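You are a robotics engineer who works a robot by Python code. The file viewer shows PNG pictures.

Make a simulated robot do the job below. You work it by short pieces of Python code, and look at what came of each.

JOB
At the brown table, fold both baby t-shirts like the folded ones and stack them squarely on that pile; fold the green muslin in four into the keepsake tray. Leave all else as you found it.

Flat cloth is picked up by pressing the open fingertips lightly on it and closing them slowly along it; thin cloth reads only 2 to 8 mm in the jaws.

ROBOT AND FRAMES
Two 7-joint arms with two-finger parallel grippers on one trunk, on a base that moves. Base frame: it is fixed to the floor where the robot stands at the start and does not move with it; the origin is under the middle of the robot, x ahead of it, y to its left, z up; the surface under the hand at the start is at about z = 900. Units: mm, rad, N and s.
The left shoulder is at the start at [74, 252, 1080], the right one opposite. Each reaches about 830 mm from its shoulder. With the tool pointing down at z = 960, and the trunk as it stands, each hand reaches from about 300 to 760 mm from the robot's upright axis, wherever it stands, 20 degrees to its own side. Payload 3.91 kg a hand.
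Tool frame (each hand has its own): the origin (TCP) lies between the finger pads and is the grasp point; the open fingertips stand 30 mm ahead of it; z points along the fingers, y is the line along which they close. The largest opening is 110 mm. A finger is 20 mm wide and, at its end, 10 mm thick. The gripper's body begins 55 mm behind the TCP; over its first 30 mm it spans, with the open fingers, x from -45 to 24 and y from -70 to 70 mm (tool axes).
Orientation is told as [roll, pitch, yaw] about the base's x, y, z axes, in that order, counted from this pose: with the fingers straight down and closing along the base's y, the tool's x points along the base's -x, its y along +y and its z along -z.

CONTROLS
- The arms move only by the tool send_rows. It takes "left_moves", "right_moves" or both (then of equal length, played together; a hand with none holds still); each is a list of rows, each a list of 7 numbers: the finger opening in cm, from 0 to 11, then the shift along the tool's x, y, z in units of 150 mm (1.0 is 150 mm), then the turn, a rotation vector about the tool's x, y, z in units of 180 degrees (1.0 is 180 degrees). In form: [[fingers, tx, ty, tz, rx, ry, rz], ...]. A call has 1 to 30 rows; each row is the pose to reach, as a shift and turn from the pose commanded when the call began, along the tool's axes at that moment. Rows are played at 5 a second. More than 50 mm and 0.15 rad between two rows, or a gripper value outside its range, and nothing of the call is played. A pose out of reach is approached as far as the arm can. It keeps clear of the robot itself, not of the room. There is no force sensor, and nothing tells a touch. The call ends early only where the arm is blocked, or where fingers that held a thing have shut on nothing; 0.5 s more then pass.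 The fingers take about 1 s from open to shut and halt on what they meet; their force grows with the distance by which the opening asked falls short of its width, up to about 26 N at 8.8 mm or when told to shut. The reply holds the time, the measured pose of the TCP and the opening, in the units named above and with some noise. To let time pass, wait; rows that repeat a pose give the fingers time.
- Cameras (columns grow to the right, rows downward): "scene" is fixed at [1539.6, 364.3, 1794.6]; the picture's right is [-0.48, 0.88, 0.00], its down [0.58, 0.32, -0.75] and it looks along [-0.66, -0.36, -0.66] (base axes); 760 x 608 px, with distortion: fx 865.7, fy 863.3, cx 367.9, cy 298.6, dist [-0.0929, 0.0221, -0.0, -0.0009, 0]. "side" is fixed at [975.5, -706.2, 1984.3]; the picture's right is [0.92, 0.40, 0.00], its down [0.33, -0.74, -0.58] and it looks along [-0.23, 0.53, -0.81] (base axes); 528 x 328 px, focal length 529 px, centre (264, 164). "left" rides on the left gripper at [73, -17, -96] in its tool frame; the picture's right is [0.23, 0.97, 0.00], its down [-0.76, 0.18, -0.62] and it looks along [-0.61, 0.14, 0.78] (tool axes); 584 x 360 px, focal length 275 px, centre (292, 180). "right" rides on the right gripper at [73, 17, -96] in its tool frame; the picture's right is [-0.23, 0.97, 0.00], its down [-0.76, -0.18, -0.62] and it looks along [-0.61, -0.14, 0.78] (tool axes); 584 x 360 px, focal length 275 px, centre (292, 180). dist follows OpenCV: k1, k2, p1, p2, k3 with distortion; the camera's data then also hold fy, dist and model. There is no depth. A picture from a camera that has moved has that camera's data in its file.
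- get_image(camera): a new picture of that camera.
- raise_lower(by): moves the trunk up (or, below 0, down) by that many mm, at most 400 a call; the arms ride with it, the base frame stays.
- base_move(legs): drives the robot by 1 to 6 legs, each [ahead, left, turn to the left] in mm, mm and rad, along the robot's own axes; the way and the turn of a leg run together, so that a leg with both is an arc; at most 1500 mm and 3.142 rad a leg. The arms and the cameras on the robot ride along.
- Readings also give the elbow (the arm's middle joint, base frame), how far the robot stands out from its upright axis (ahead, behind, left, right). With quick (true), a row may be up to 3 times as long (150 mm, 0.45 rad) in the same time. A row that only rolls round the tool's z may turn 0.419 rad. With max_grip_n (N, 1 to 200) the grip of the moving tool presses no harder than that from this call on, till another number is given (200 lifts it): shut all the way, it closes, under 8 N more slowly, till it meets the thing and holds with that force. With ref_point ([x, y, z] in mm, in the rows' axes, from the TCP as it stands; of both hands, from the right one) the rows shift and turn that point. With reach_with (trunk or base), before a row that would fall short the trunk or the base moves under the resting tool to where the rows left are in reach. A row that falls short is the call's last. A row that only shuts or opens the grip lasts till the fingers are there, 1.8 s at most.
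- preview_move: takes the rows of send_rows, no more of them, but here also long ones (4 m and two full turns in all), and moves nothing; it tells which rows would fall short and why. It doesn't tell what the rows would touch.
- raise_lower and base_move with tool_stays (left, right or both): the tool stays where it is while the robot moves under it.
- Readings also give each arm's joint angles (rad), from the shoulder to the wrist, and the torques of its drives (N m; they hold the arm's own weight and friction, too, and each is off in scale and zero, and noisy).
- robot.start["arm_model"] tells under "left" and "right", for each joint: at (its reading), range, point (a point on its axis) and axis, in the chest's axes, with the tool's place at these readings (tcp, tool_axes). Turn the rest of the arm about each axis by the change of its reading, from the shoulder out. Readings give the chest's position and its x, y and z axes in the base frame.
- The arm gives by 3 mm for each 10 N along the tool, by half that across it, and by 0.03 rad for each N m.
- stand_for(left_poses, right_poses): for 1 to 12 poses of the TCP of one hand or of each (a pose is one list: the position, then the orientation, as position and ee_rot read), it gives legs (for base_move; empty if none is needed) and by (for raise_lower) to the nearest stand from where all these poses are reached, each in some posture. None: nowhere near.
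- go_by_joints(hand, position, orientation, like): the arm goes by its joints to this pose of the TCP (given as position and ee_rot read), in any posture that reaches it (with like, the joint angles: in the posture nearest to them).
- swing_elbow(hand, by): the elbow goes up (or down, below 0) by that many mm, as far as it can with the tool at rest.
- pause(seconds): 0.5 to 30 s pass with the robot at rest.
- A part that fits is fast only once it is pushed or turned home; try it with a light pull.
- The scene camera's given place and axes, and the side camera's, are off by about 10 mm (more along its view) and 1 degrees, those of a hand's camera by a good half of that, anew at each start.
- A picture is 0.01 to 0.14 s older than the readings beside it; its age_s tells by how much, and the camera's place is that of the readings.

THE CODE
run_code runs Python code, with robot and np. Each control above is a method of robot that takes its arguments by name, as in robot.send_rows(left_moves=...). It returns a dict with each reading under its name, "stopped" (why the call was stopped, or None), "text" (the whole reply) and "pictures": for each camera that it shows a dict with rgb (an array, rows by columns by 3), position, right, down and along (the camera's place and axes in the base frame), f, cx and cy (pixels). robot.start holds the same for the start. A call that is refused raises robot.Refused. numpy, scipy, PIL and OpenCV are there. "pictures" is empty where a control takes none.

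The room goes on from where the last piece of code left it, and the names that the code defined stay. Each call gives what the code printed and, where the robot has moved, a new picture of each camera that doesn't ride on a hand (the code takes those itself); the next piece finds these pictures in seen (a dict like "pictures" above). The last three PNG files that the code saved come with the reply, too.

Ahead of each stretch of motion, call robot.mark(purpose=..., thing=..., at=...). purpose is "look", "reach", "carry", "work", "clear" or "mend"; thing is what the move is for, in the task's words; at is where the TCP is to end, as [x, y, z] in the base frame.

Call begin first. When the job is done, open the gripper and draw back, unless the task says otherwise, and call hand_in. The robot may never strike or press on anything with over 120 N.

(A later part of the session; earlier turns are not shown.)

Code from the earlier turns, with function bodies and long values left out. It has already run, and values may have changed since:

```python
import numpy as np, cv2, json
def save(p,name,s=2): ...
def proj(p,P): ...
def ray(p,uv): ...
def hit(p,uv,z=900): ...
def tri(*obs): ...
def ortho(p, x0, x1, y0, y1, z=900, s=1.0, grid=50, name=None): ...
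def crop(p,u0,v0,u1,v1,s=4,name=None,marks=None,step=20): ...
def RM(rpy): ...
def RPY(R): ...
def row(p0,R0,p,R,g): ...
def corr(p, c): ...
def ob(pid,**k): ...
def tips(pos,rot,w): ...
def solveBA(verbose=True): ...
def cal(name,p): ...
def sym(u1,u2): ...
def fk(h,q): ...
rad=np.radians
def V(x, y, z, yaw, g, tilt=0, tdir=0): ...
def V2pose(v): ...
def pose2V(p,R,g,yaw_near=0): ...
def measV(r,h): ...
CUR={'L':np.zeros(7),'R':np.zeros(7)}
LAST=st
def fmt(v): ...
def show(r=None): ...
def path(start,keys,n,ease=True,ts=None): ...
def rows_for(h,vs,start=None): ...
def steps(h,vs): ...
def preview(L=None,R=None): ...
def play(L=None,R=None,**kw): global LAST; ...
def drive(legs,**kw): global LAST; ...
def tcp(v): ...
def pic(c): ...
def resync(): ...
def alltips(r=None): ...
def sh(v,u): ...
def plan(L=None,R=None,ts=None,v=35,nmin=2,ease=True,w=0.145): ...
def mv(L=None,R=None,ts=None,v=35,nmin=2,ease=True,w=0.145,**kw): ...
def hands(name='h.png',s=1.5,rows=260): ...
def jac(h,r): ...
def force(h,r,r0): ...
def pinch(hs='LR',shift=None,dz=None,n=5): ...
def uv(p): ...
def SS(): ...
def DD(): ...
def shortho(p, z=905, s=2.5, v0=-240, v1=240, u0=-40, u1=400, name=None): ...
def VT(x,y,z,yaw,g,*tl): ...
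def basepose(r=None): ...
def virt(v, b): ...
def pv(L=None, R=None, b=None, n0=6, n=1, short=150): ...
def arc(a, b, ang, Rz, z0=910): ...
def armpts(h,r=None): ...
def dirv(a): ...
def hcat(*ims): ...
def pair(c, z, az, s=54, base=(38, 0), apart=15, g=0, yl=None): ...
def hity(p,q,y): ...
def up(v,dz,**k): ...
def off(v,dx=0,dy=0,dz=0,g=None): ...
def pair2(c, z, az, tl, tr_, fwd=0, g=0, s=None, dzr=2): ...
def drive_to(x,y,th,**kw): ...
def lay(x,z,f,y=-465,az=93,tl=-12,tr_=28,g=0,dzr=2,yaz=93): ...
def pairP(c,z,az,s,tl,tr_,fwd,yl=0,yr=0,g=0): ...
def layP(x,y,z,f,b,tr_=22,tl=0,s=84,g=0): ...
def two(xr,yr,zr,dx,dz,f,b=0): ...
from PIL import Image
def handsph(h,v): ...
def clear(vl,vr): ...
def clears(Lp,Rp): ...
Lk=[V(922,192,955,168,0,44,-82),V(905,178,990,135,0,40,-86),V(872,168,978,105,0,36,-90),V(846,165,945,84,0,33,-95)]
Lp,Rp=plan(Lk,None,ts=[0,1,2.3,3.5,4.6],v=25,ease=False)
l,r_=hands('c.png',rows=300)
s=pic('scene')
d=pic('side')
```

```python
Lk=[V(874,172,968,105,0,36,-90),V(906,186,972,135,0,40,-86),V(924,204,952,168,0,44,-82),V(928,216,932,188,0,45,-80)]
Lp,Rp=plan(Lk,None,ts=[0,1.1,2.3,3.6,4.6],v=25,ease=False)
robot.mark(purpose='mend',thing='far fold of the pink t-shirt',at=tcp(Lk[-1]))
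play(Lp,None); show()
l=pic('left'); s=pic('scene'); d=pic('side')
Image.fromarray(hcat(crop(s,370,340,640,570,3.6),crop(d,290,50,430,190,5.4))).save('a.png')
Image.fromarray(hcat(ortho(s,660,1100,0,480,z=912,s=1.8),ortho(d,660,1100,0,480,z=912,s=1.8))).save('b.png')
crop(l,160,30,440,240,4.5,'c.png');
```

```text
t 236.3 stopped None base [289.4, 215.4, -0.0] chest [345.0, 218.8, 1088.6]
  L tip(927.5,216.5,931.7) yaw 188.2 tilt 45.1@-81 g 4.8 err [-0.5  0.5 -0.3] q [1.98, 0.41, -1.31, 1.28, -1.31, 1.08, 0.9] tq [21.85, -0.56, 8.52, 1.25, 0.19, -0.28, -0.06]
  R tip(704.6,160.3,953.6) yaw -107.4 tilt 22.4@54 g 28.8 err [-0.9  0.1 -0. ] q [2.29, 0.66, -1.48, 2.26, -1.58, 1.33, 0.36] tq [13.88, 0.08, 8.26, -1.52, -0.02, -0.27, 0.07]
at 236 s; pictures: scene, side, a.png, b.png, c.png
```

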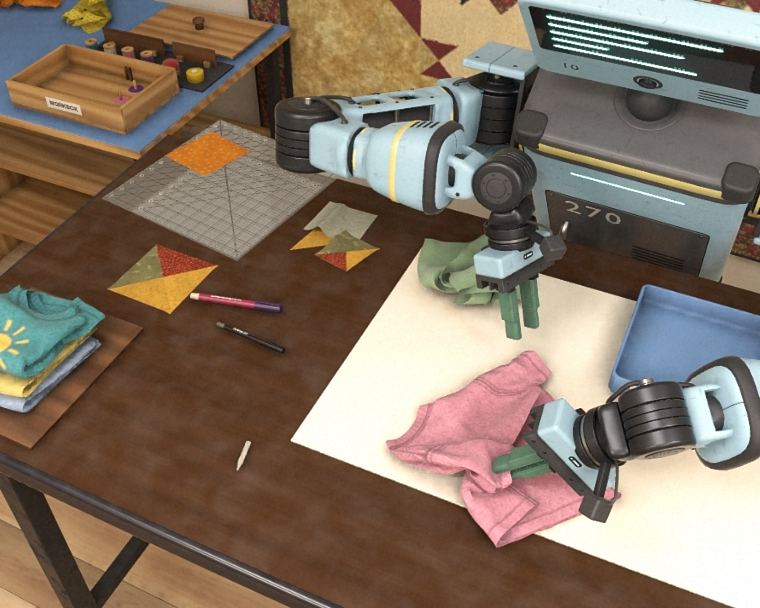

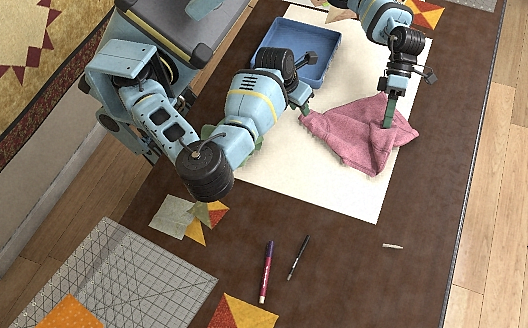

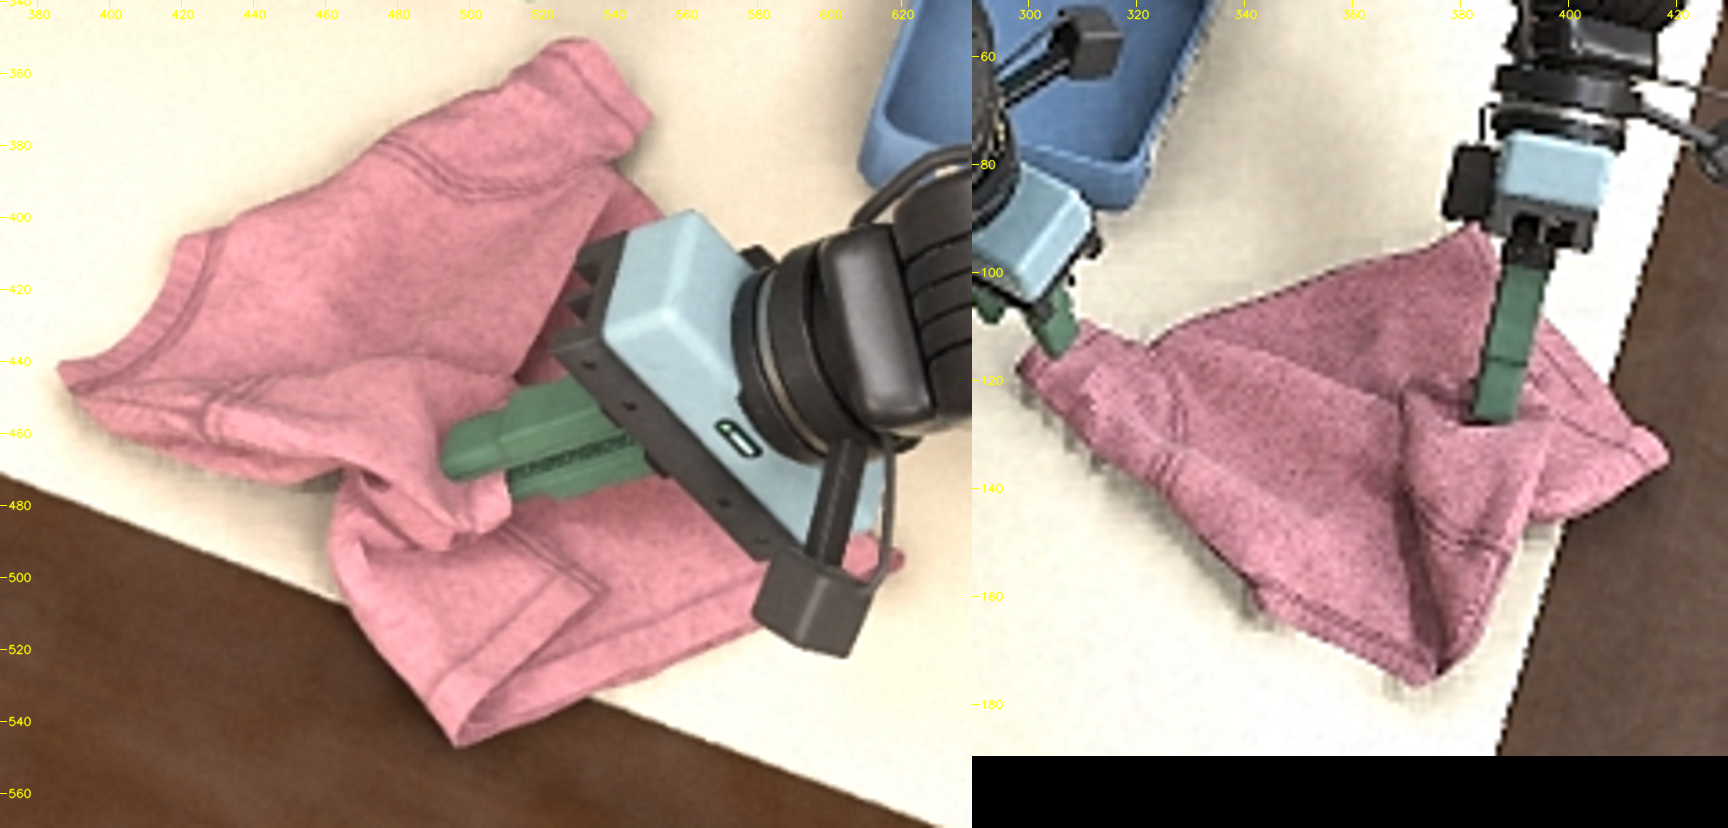

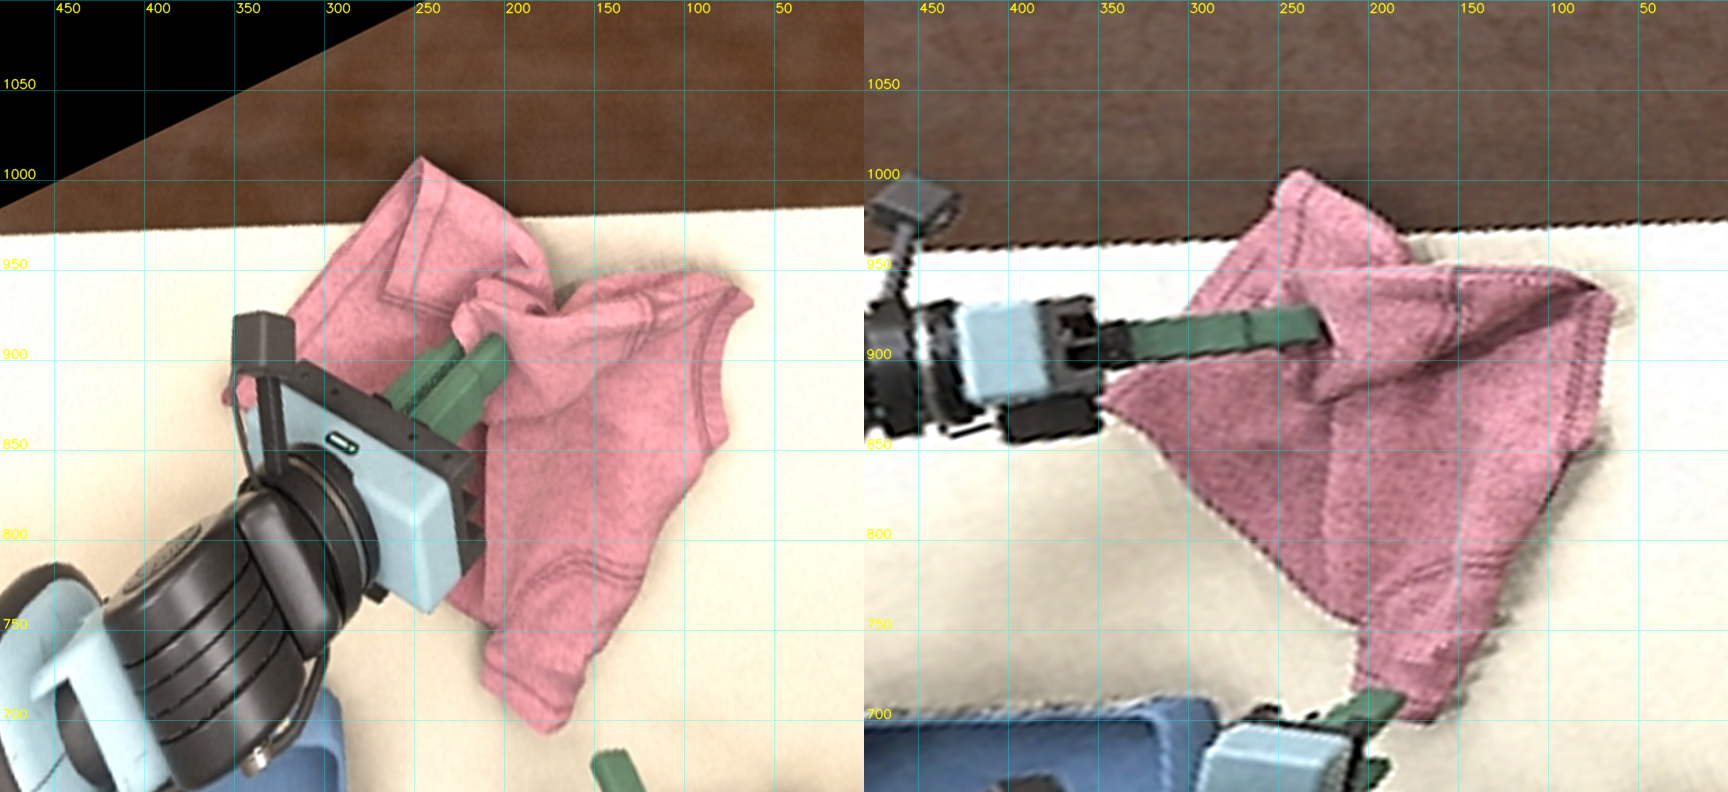

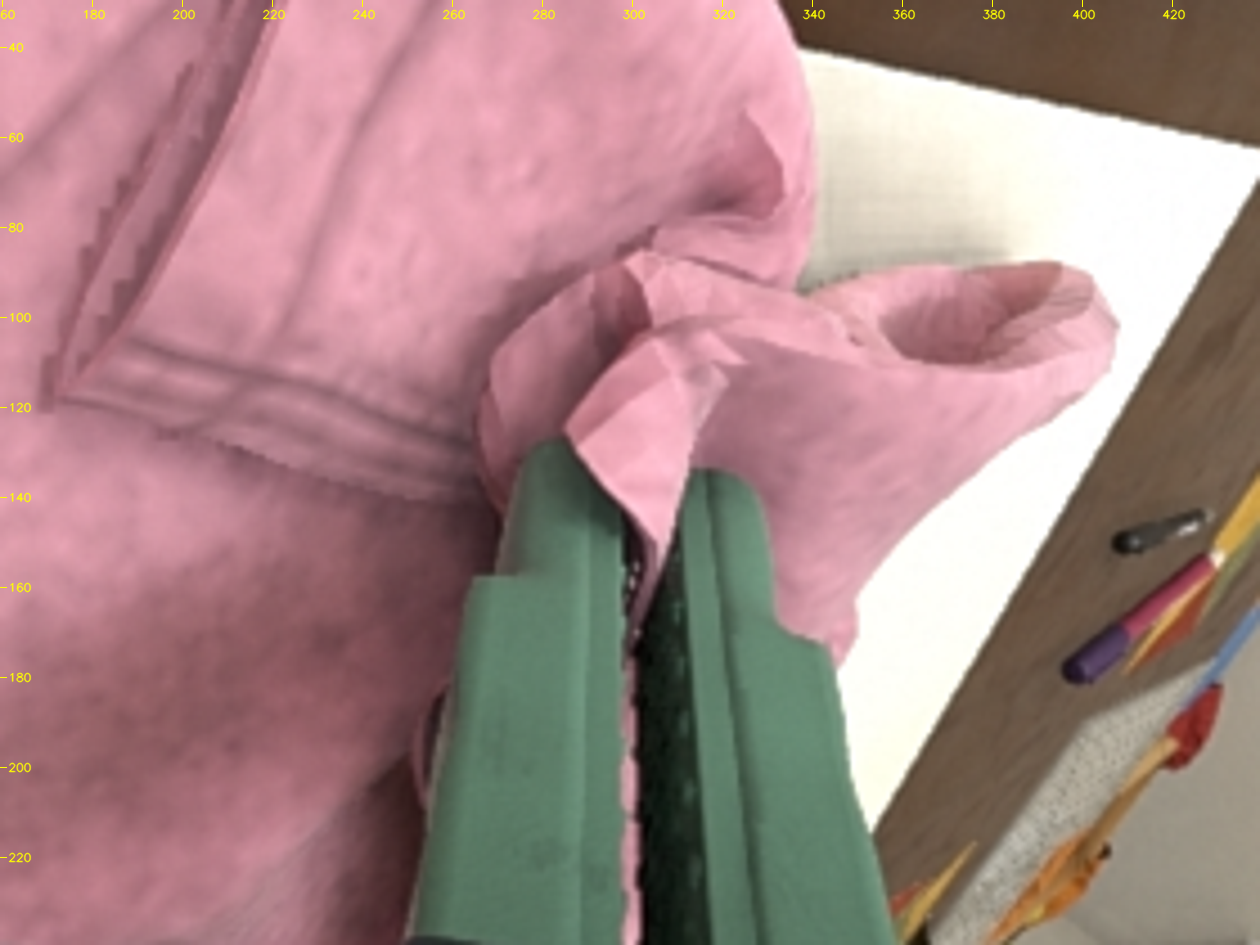

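```python
print('near hem',tri((s,(620.5,495)),(d,(382.5,91))))
print('far hem',tri((s,(536,504)),(l,(173,118))))
print('fold',tri((s,(497,547)),(d,(418,134.5))))
resync()
Lk=[V(928,217,933,188,26,45,-80),V(925,250,968,184,30,45,-80),V(900,380,1040,160,40,42,-75),V(880,500,1060,140,45,38,-70),V(870,540,1060,130,50,36,-70)]
R0=CUR['R'].copy()
Rk=[V(707,162,962,-115,30,20,55),V(720,175,985,-135,30,17,52),V(775,235,1000,-170,30,13,45),V(845,305,985,-205,30,9,40),V(878,336,950,-220,30,7,36)]
Lp,Rp=plan(Lk,Rk,ts=[0,2,4.5,9,13,16],v=40,ease=False)
print(len(Lp),clears(Lp,Rp)); print(preview(Lp,Rp))
```

```text
near hem (array([875.3, 355.8, 907.1]), [1.3, 1.3])
far hem (array([926.2, 266.2, 895.2]), [1.6, 1.6])
fold (array([1005.2,  246.1,  901.8]), [1.1, 1.1])
19 [152.0, 147.0, 141.0, 132.0, 124.0, 117.0, 114.0, 117.0, 128.0, 130.0, 126.0, 127.0, 133.0, 133.0, 130.0, 126.0, 125.0, 126.0, 127.0]
L max step [31.314  0.1  ]
R max step [23.376  0.141]
every row is in reach
True
at 236 s; pictures: scene, side
```

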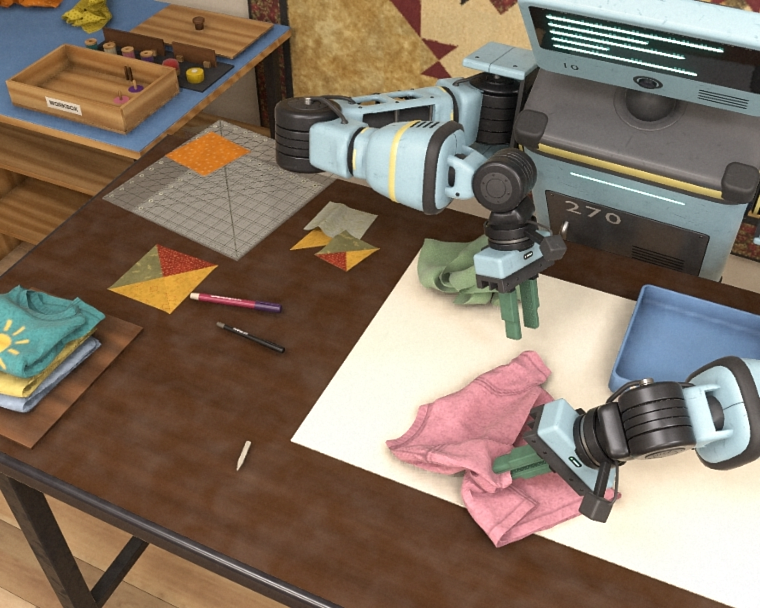

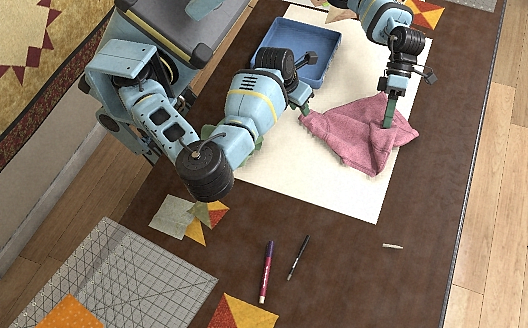

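```python
Lk=[V(928,217,933,188,26,45,-80),V(925,250,968,186,30,45,-80),V(905,360,1025,175,40,44,-78),V(892,450,1045,163,45,42,-75),V(888,485,1048,155,50,40,-72)]
Lp,Rp=plan(Lk,Rk,ts=[0,2,4.5,9,13,16],v=40,ease=False)
print(min(clears(Lp,Rp)))
robot.mark(purpose='mend',thing='hem corner of the pink t-shirt, to lay it out afresh',at=tcp(Rk[-1]))
play(Lp,Rp); show()
l,r_=hands('c.png',rows=300)
s=pic('scene'); d=pic('side')
Image.fromarray(hcat(crop(s,370,340,640,570,3.6),crop(d,290,50,430,190,5.4))).save('a.png')
ortho(r_,820,1020,220,400,z=906,s=5,grid=20,name='b.png');
```

```text
72.0
t 241.3 stopped None base [289.5, 215.5, -0.0] chest [345.2, 218.8, 1088.4]
  L tip(889.4,485.4,1048.1) yaw 155.3 tilt 39.8@-73 g 48.9 err [1.4 0.4 0.1] q [2.12, 0.92, -1.13, 1.41, -1.17, 1.49, 0.13] tq [19.58, -0.9, 8.64, 1.07, 0.37, -0.36, -0.01]
  R tip(876.6,336.8,952.9) yaw -219.6 tilt 8.0@33 g 28.8 err [-1.4  0.8  2.9] q [2.18, -0.23, -1.32, 0.83, -1.74, 1.66, 1.74] tq [19.0, 1.71, 6.31, 1.34, 0.08, -0.2, 0.03]
at 241 s; pictures: scene, side, c.png, a.png, b.png
```

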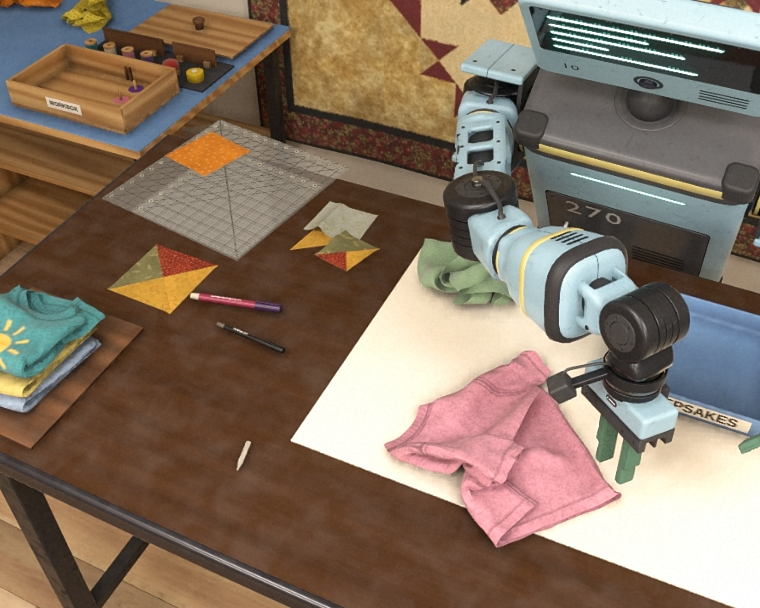

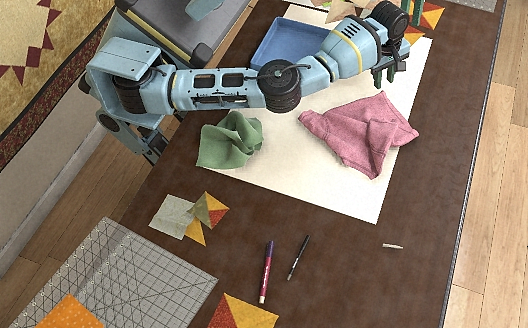

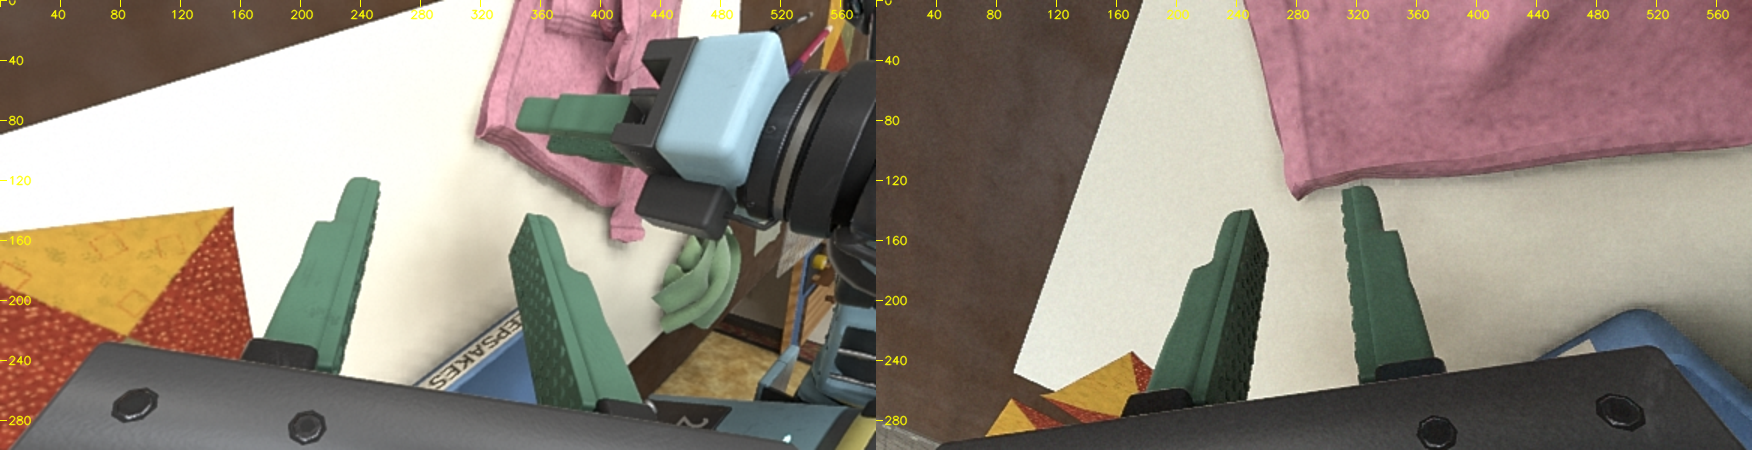

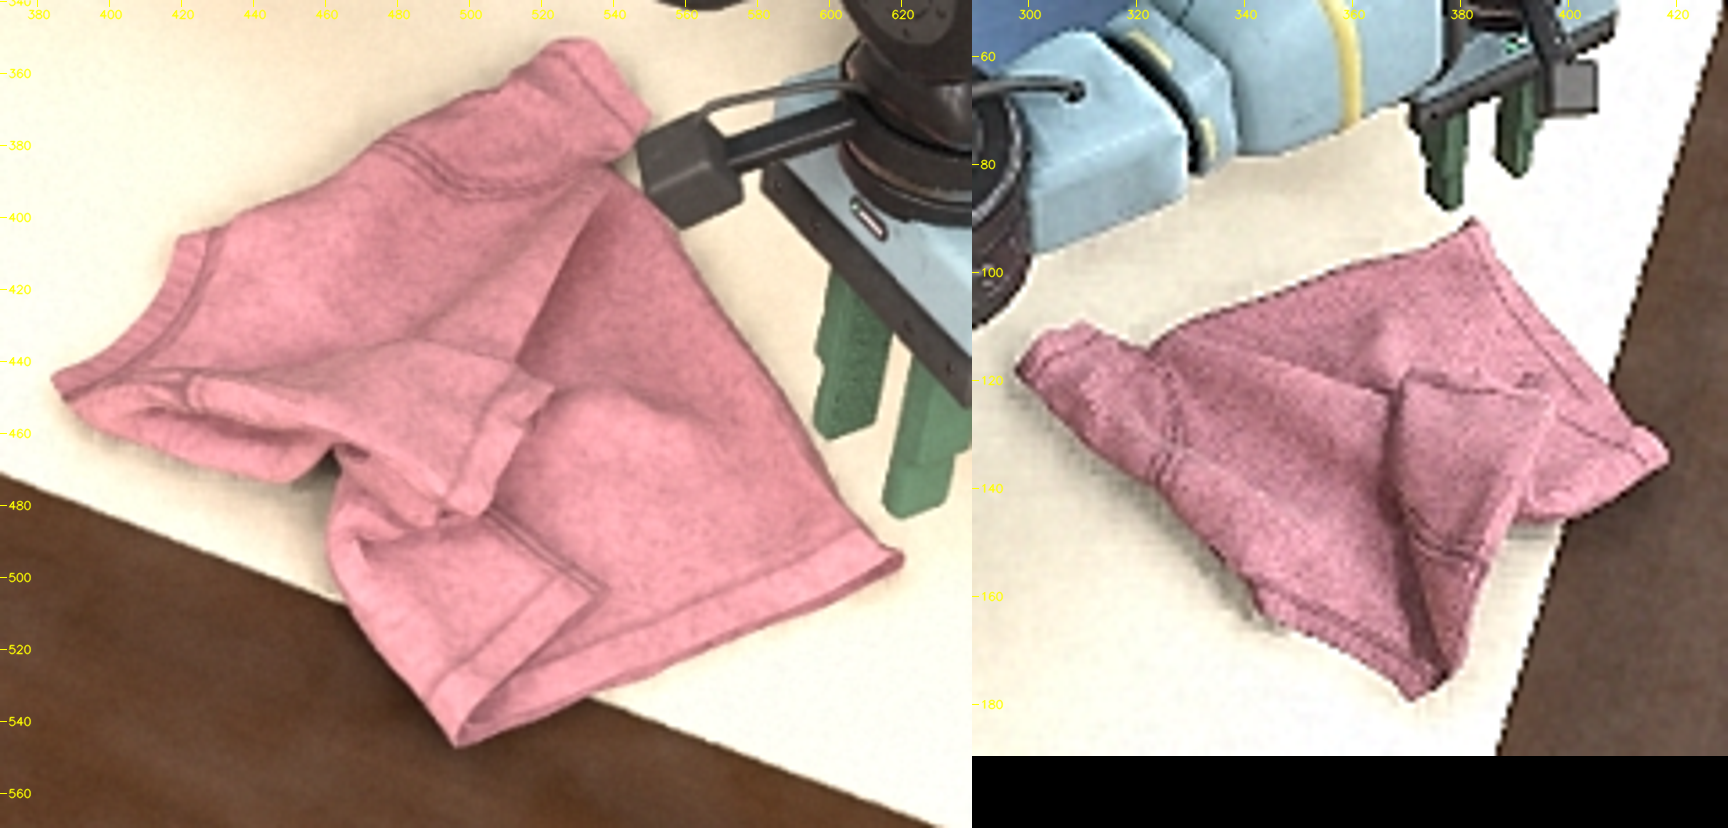

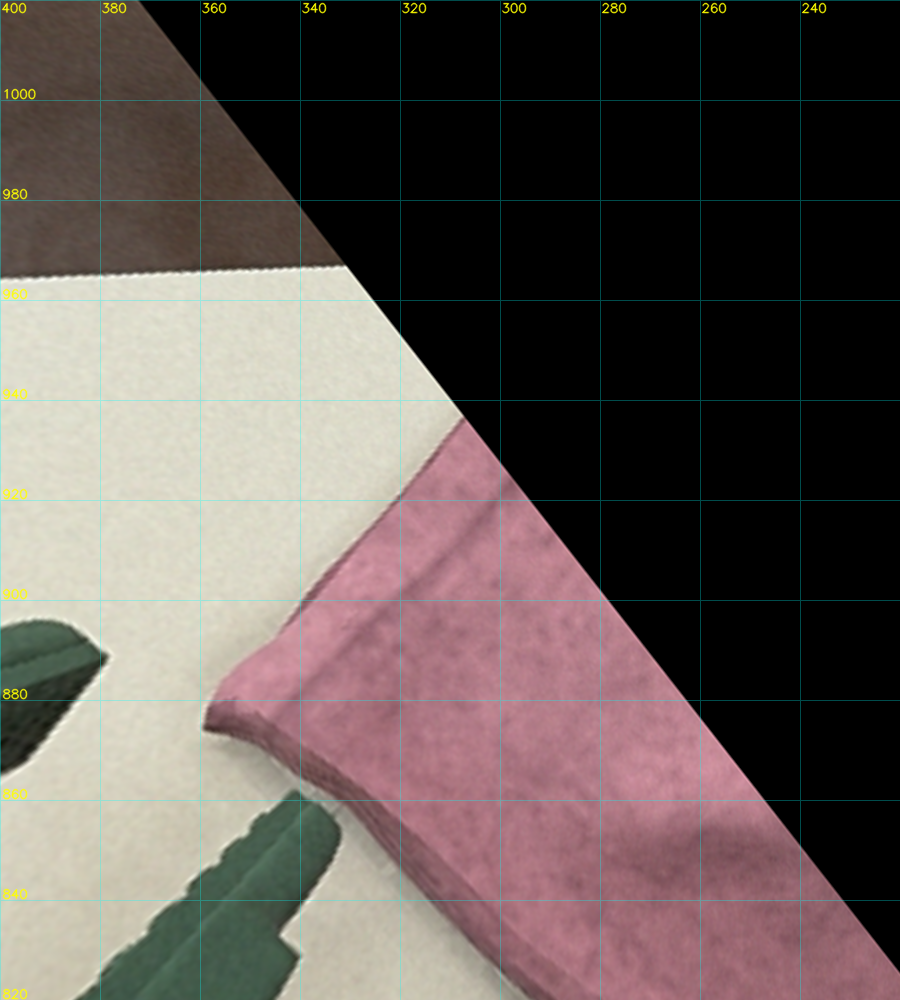

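```python
resync(); r0=LAST
tgt=V(878,339,901,-222,30,3,30)
Lp,Rp=plan(None,[tgt],v=16)
if preview(None,Rp):
    robot.mark(purpose='reach',thing='hem corner of the pink t-shirt',at=tcp(tgt))
    play(None,Rp); show(); print(force('R',LAST,r0))
    r1=pic('right')
    pinch('R',shift={'R':7*dirv(228)}); show()
    r_=pic('right')
    Image.fromarray(hcat(crop(r1,160,30,440,240,3),crop(r_,160,30,440,240,3))).save('a.png')
```

```text
R max step [15.421  0.023]
right hand would fall short: row 1, 2, 3, 4 (row 1: the arm would meet the robot's body; short by 11.0 mm and 0.017 rad; no clear posture reaches the last pose from here; it does with the base 100.0 mm ahead and 0.0 to the left; it does with the tool turned by [0.192, -0.175, 0.0] rad about the base axes; with reach_with the robot looks for a place from which the rows are in reach)
at 241 s; pictures: scene, side
```

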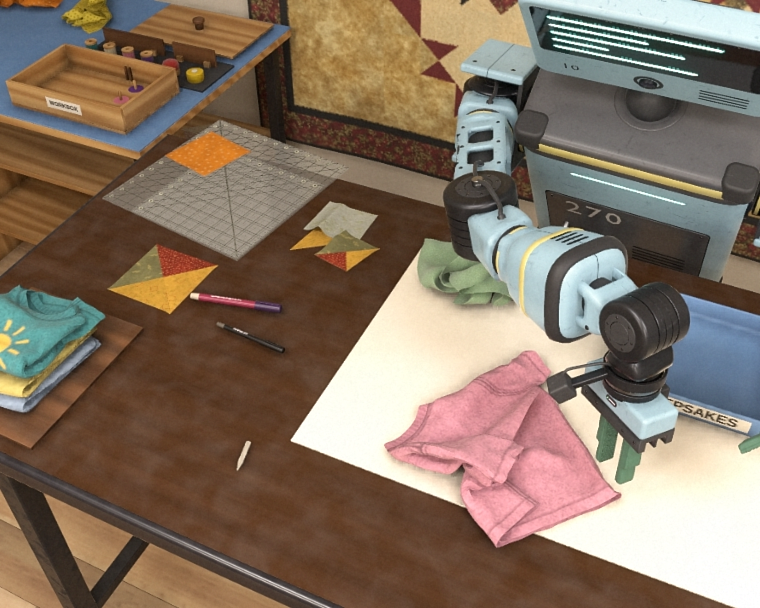

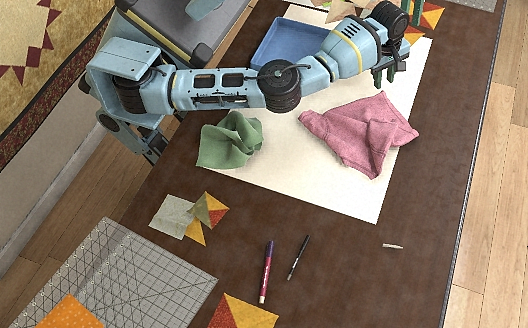

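```python
for t,td in [(8,35),(9,50),(9,70),(11,90),(14,110),(12,50)]:
    tgt=V(878,339,903,-222,30,t,td)
    print(t,td,round(t*np.cos(rad(td-48)),1),pv(None,[tgt],n0=4,short=110))
```

```text
8 35 7.8 every row is in reach
9 50 9.0 every row is in reach
9 70 8.3 every row is in reach
11 90 8.2 every row is in reach
14 110 6.6 every row is in reach
12 50 12.0 every row is in reach
at 241 s; pictures: scene, side
```

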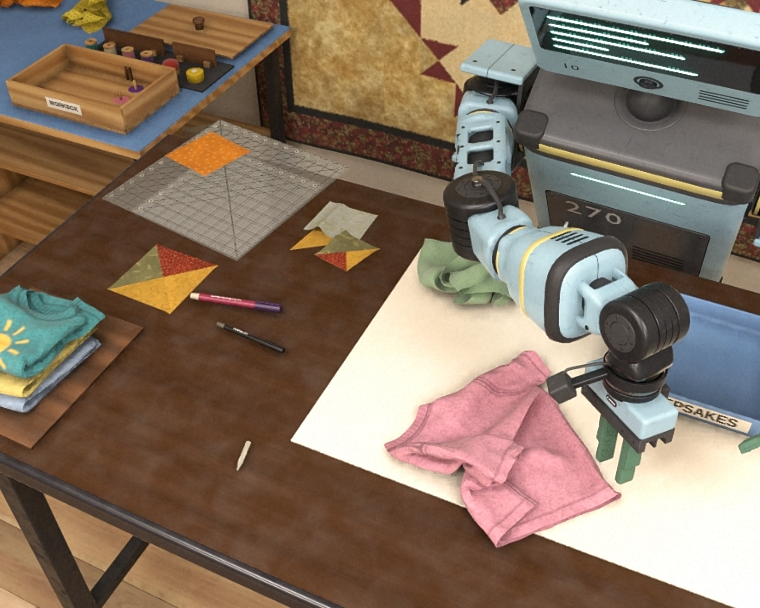

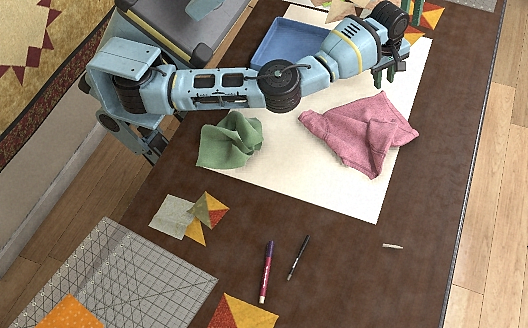

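```python
resync(); r0=LAST
tgt=V(877,338,904,-222,28,7.5,50)
Lp,Rp=plan(None,[tgt],v=16)
if preview(None,Rp):
    robot.mark(purpose='reach',thing='hem corner of the pink t-shirt',at=tcp(tgt))
    play(None,Rp); show(); print(force('R',LAST,r0))
    r1=pic('right')
    pinch('R',shift={'R':9*dirv(228)},dz={'R':-2}); show()
    r_=pic('right')
    Image.fromarray(hcat(crop(r1,160,30,440,240,3),crop(r_,160,30,440,240,3))).save('a.png')
```

```text
R max step [1.4529e+01 1.4000e-02]
every row is in reach
t 242.5 stopped None base [289.5, 215.4, -0.0] chest [344.8, 218.5, 1088.5]
  L tip(889.2,485.2,1048.3) yaw 155.3 tilt 39.9@-73 g 48.9 err [-0.3 -0.2  0.2] q [2.12, 0.92, -1.13, 1.41, -1.17, 1.49, 0.13] tq [18.67, -1.17, 7.75, 1.47, 0.28, -0.34, -0.08]
  R tip(878.3,337.8,906.1) yaw -221.4 tilt 8.3@47 g 28.7 err [ 1.3 -0.2  2.1] q [2.1, -0.21, -1.35, 0.86, -1.77, 1.59, 1.78] tq [17.81, -0.23, 6.24, 1.08, 0.25, -0.19, 0.03]
[-0.  -3.   2.4]
t 244.5 stopped None base [289.5, 215.4, -0.0] chest [344.9, 218.7, 1088.5]
  L tip(889.2,485.3,1048.3) yaw 155.3 tilt 39.9@-73 g 48.9 err [-0.3 -0.1  0.2] q [2.12, 0.92, -1.13, 1.41, -1.17, 1.49, 0.13] tq [18.63, -0.93, 8.09, 1.18, 0.16, -0.3, 0.06]
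  R tip(872.1,332.3,904.4) yaw -221.4 tilt 8.6@46 g 2.8 err [1.1 1.  2.4] q [2.09, -0.17, -1.35, 0.95, -1.77, 1.59, 1.82] tq [16.4, 0.47, 6.05, 0.85, 0.3, 0.24, 0.03]
at 245 s; pictures: scene, side, a.png
```

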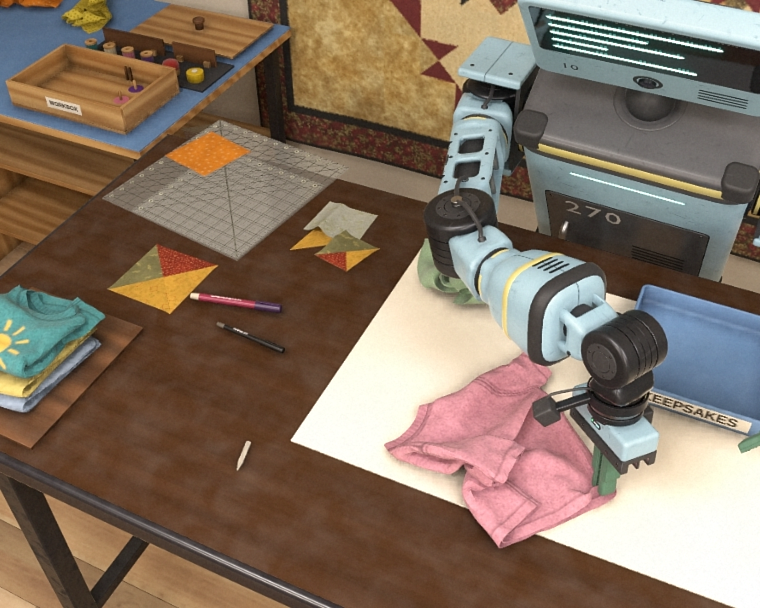

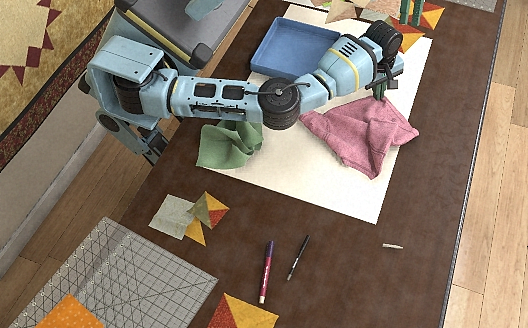

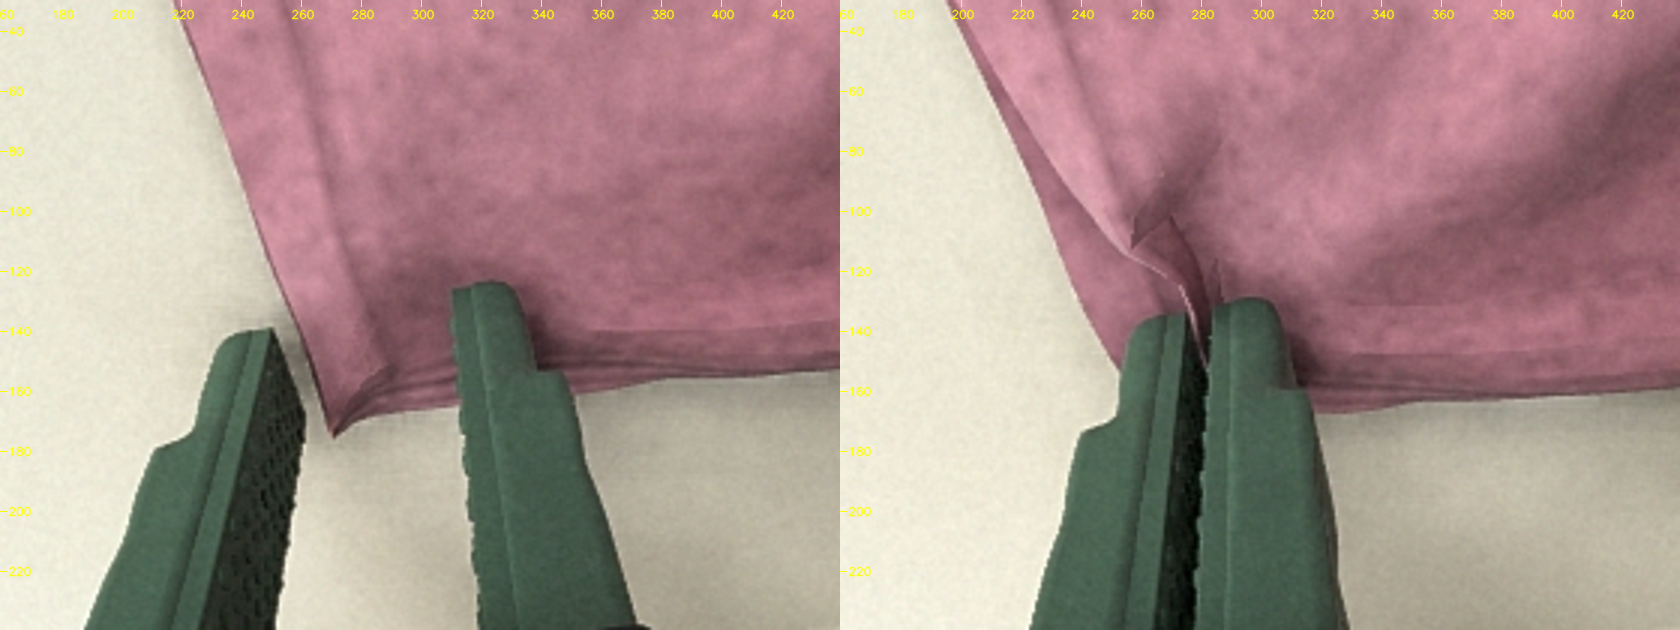

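```python
Rk=[V(872,315,965,-218,0,12,45),V(880,250,1110,-190,0,28,35),V(875,170,1250,-140,0,45,25),V(865,120,1340,-90,0,55,15)]
Lp,Rp=plan(None,Rk,ts=[0,1,3.2,5.8,8.2],v=35)
print(len(Rp),min(clears(None,Rp)))
if preview(None,Rp):
    robot.mark(purpose='mend',thing='hang the pink t-shirt by its hem',at=tcp(Rk[-1]))
    play(None,Rp); show()
    l,r_=hands('c.png',rows=360)
    s=pic('scene'); d=pic('side')
    Image.fromarray(hcat(crop(s,360,120,700,520,2.6),crop(d,260,0,460,200,5.2))).save('a.png')
```

```text
28 89.0
R max step [25.131  0.141]
every row is in reach
t 250.7 stopped None base [289.4, 215.4, -0.0] chest [345.0, 218.6, 1088.5]
  L tip(889.2,485.3,1048.2) yaw 155.3 tilt 39.8@-73 g 48.9 err [-0.2 -0.1  0.1] q [2.12, 0.92, -1.13, 1.41, -1.17, 1.49, 0.13] tq [17.74, -1.29, 8.08, 1.14, 0.23, -0.29, -0.03]
  R tip(860.4,118.0,1339.2) yaw -89.5 tilt 56.1@15 g 2.8 err [-4.6 -2.  -0.8] q [2.7, 0.45, -1.13, 1.49, -1.8, 1.62, -0.52] tq [13.92, 0.44, 7.01, -2.2, -0.55, -0.65, 0.06]
at 252 s; pictures: scene, side, c.png, a.png
```

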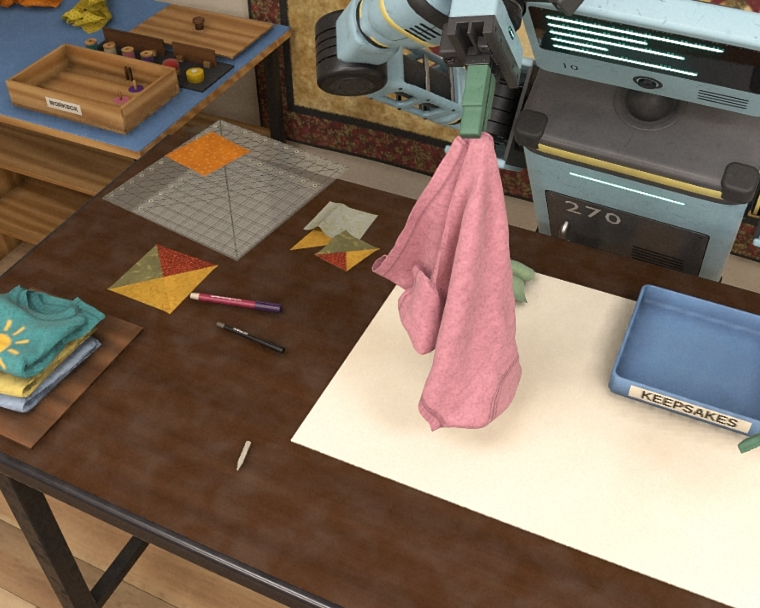

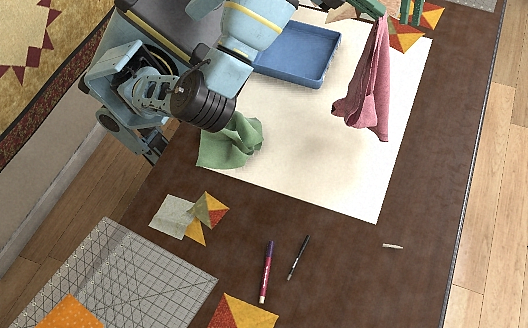

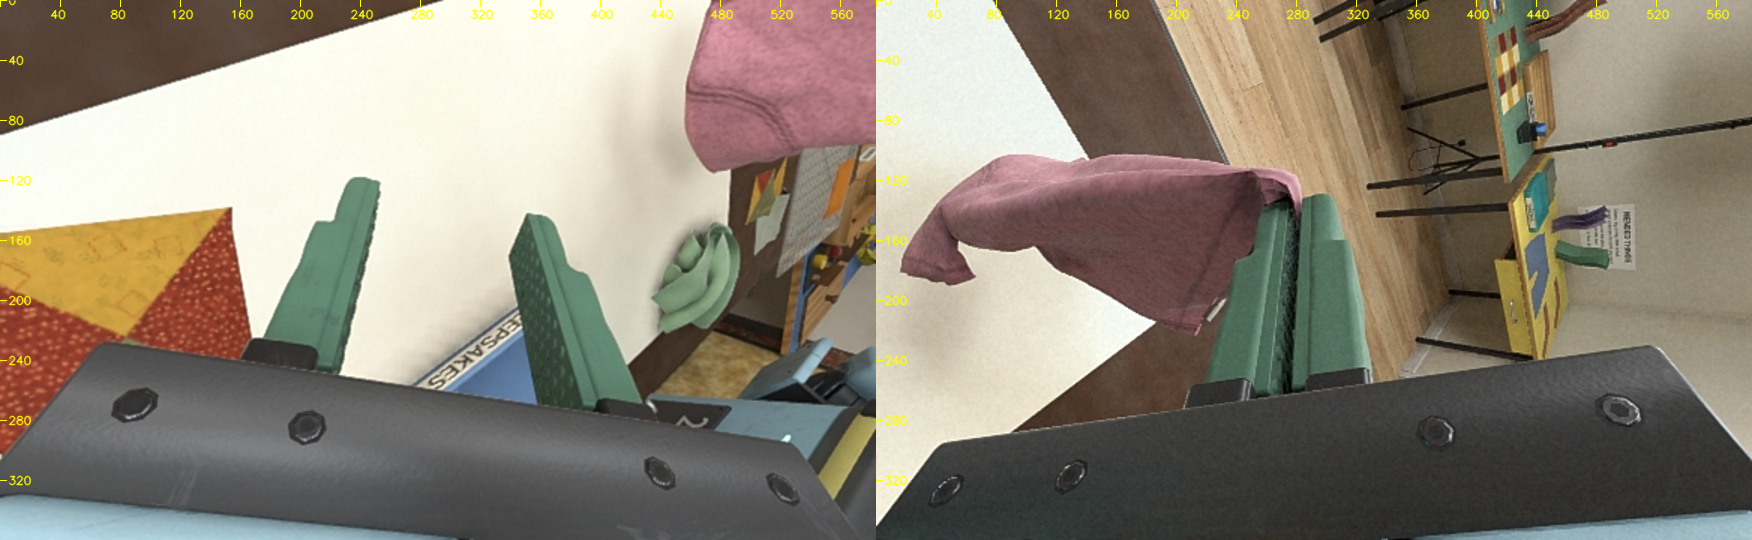

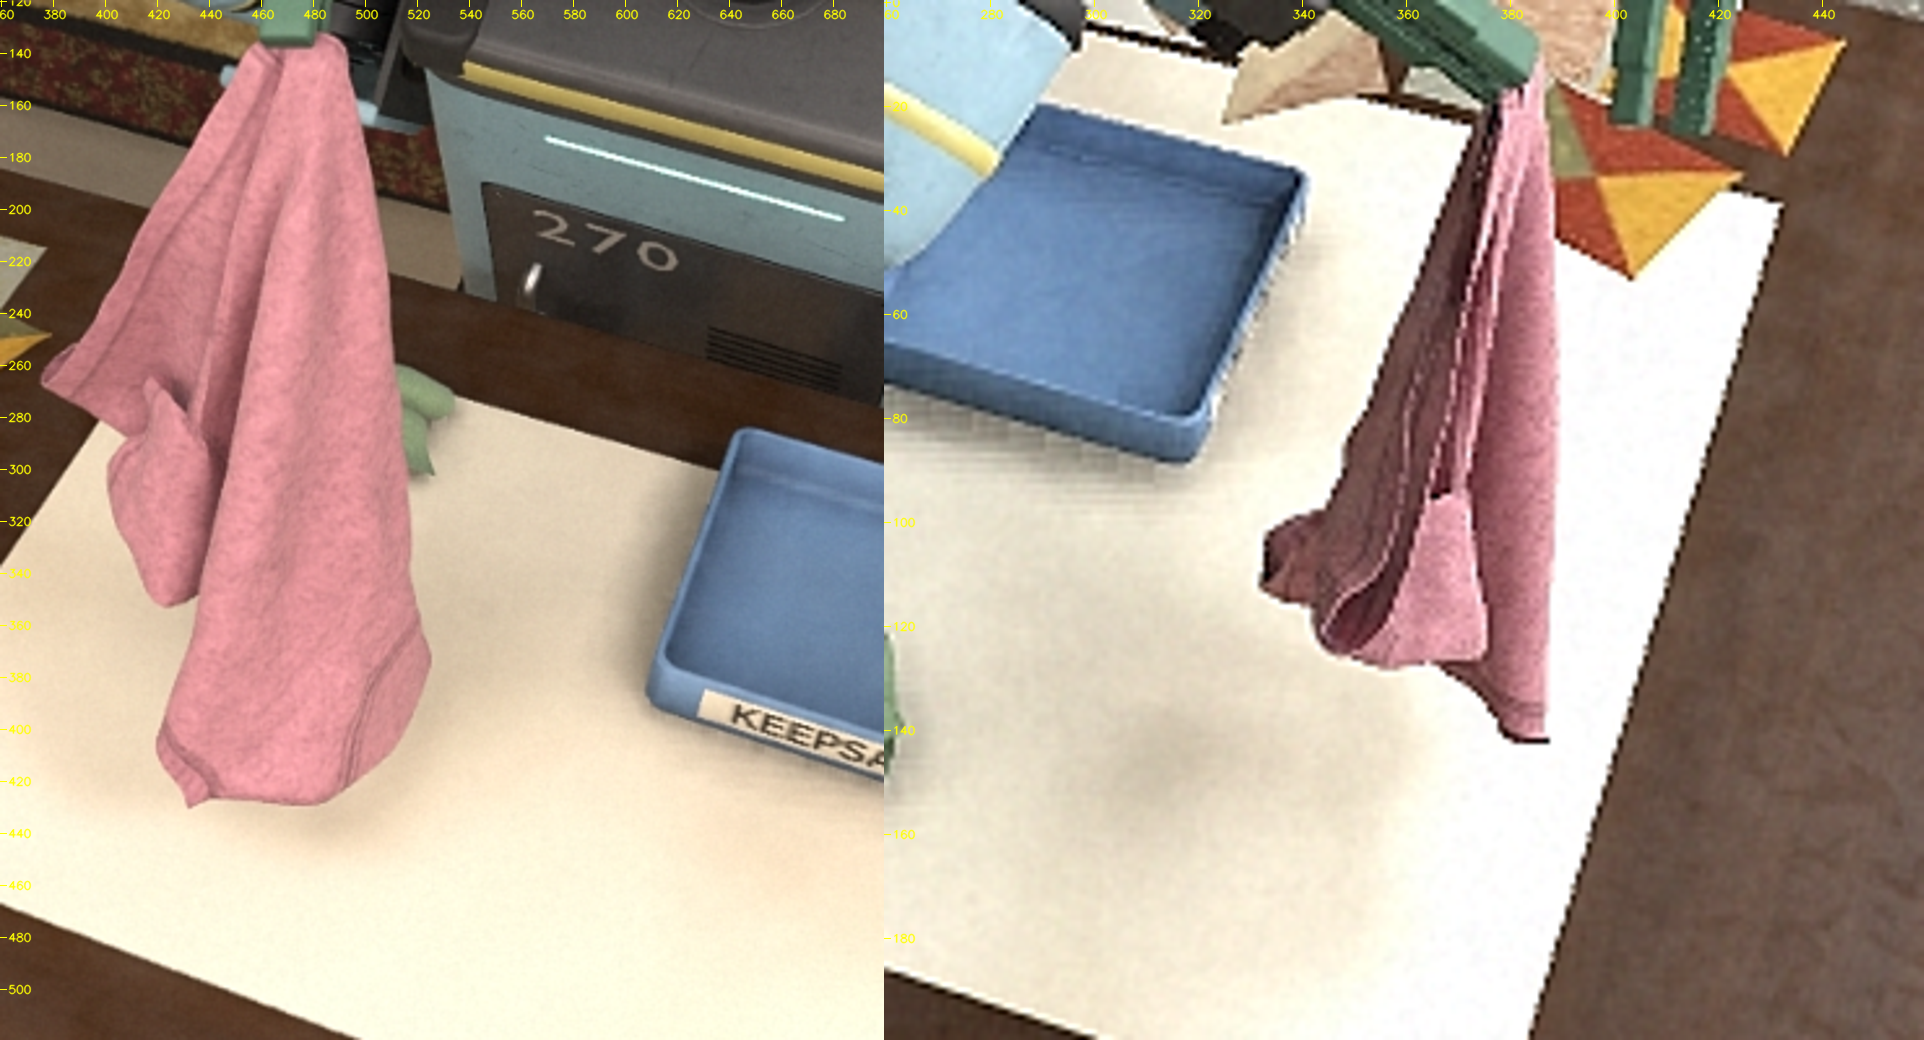

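```python
Image.fromarray(hcat(crop(s,360,200,470,370,6),crop(d,320,60,400,150,11))).save('a.png')
crop(r_,0,80,320,250,5.5,'b.png')
print('corner',tri((s,(374,268)),(r_,(213,222))))
for q in [(358,128),(345,125),(376,125),(365,95)]:
    print(q,tri((s,(374,268)),(d,q)),tri((r_,(213,222)),(d,q)))
print('cuff tip',tri((s,(418,265)),(d,(368,94))))
print('collar',tri((s,(432,429)),(d,(387,142))))
print('far sleeve',tri((r_,(17,180)),(d,(332,110))),tri((r_,(64,183)),(d,(333,103))))
```

```text
corner (array([ 880.3,   18.2, 1152.5]), [2.1, 2.1])
(358, 128) (array([ 875.9,   11.7, 1138.7]), [7.2, 7.2]) (array([ 884. ,    7.7, 1137.7]), [2.9, 2.9])
(345, 125) (array([ 854.6,    8.4, 1129.1]), [2.0, 2.0]) (array([ 869. ,    6.8, 1143.4]), [15.8, 15.8])
(376, 125) (array([ 904.8,   21.6, 1159.8]), [13.1, 13.1]) (array([ 899.7,   15.2, 1144.2]), [15.4, 15.4])
(365, 95) (array([ 888.3,   39.9, 1182.5]), [18.9, 18.9]) (array([ 869. ,   39.9, 1197.3]), [6.8, 6.8])
cuff tip (array([ 876.1,   73.1, 1172.5]), [0.7, 0.7])
collar (array([939.1, 126.4, 980.3]), [1.2, 1.2])
far sleeve (array([ 779.1,  137.5, 1012.7]), [12.8, 12.8]) (array([ 795.7,  117. , 1063.5]), [0.9, 0.9])
at 252 s; pictures: a.png, b.png
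```

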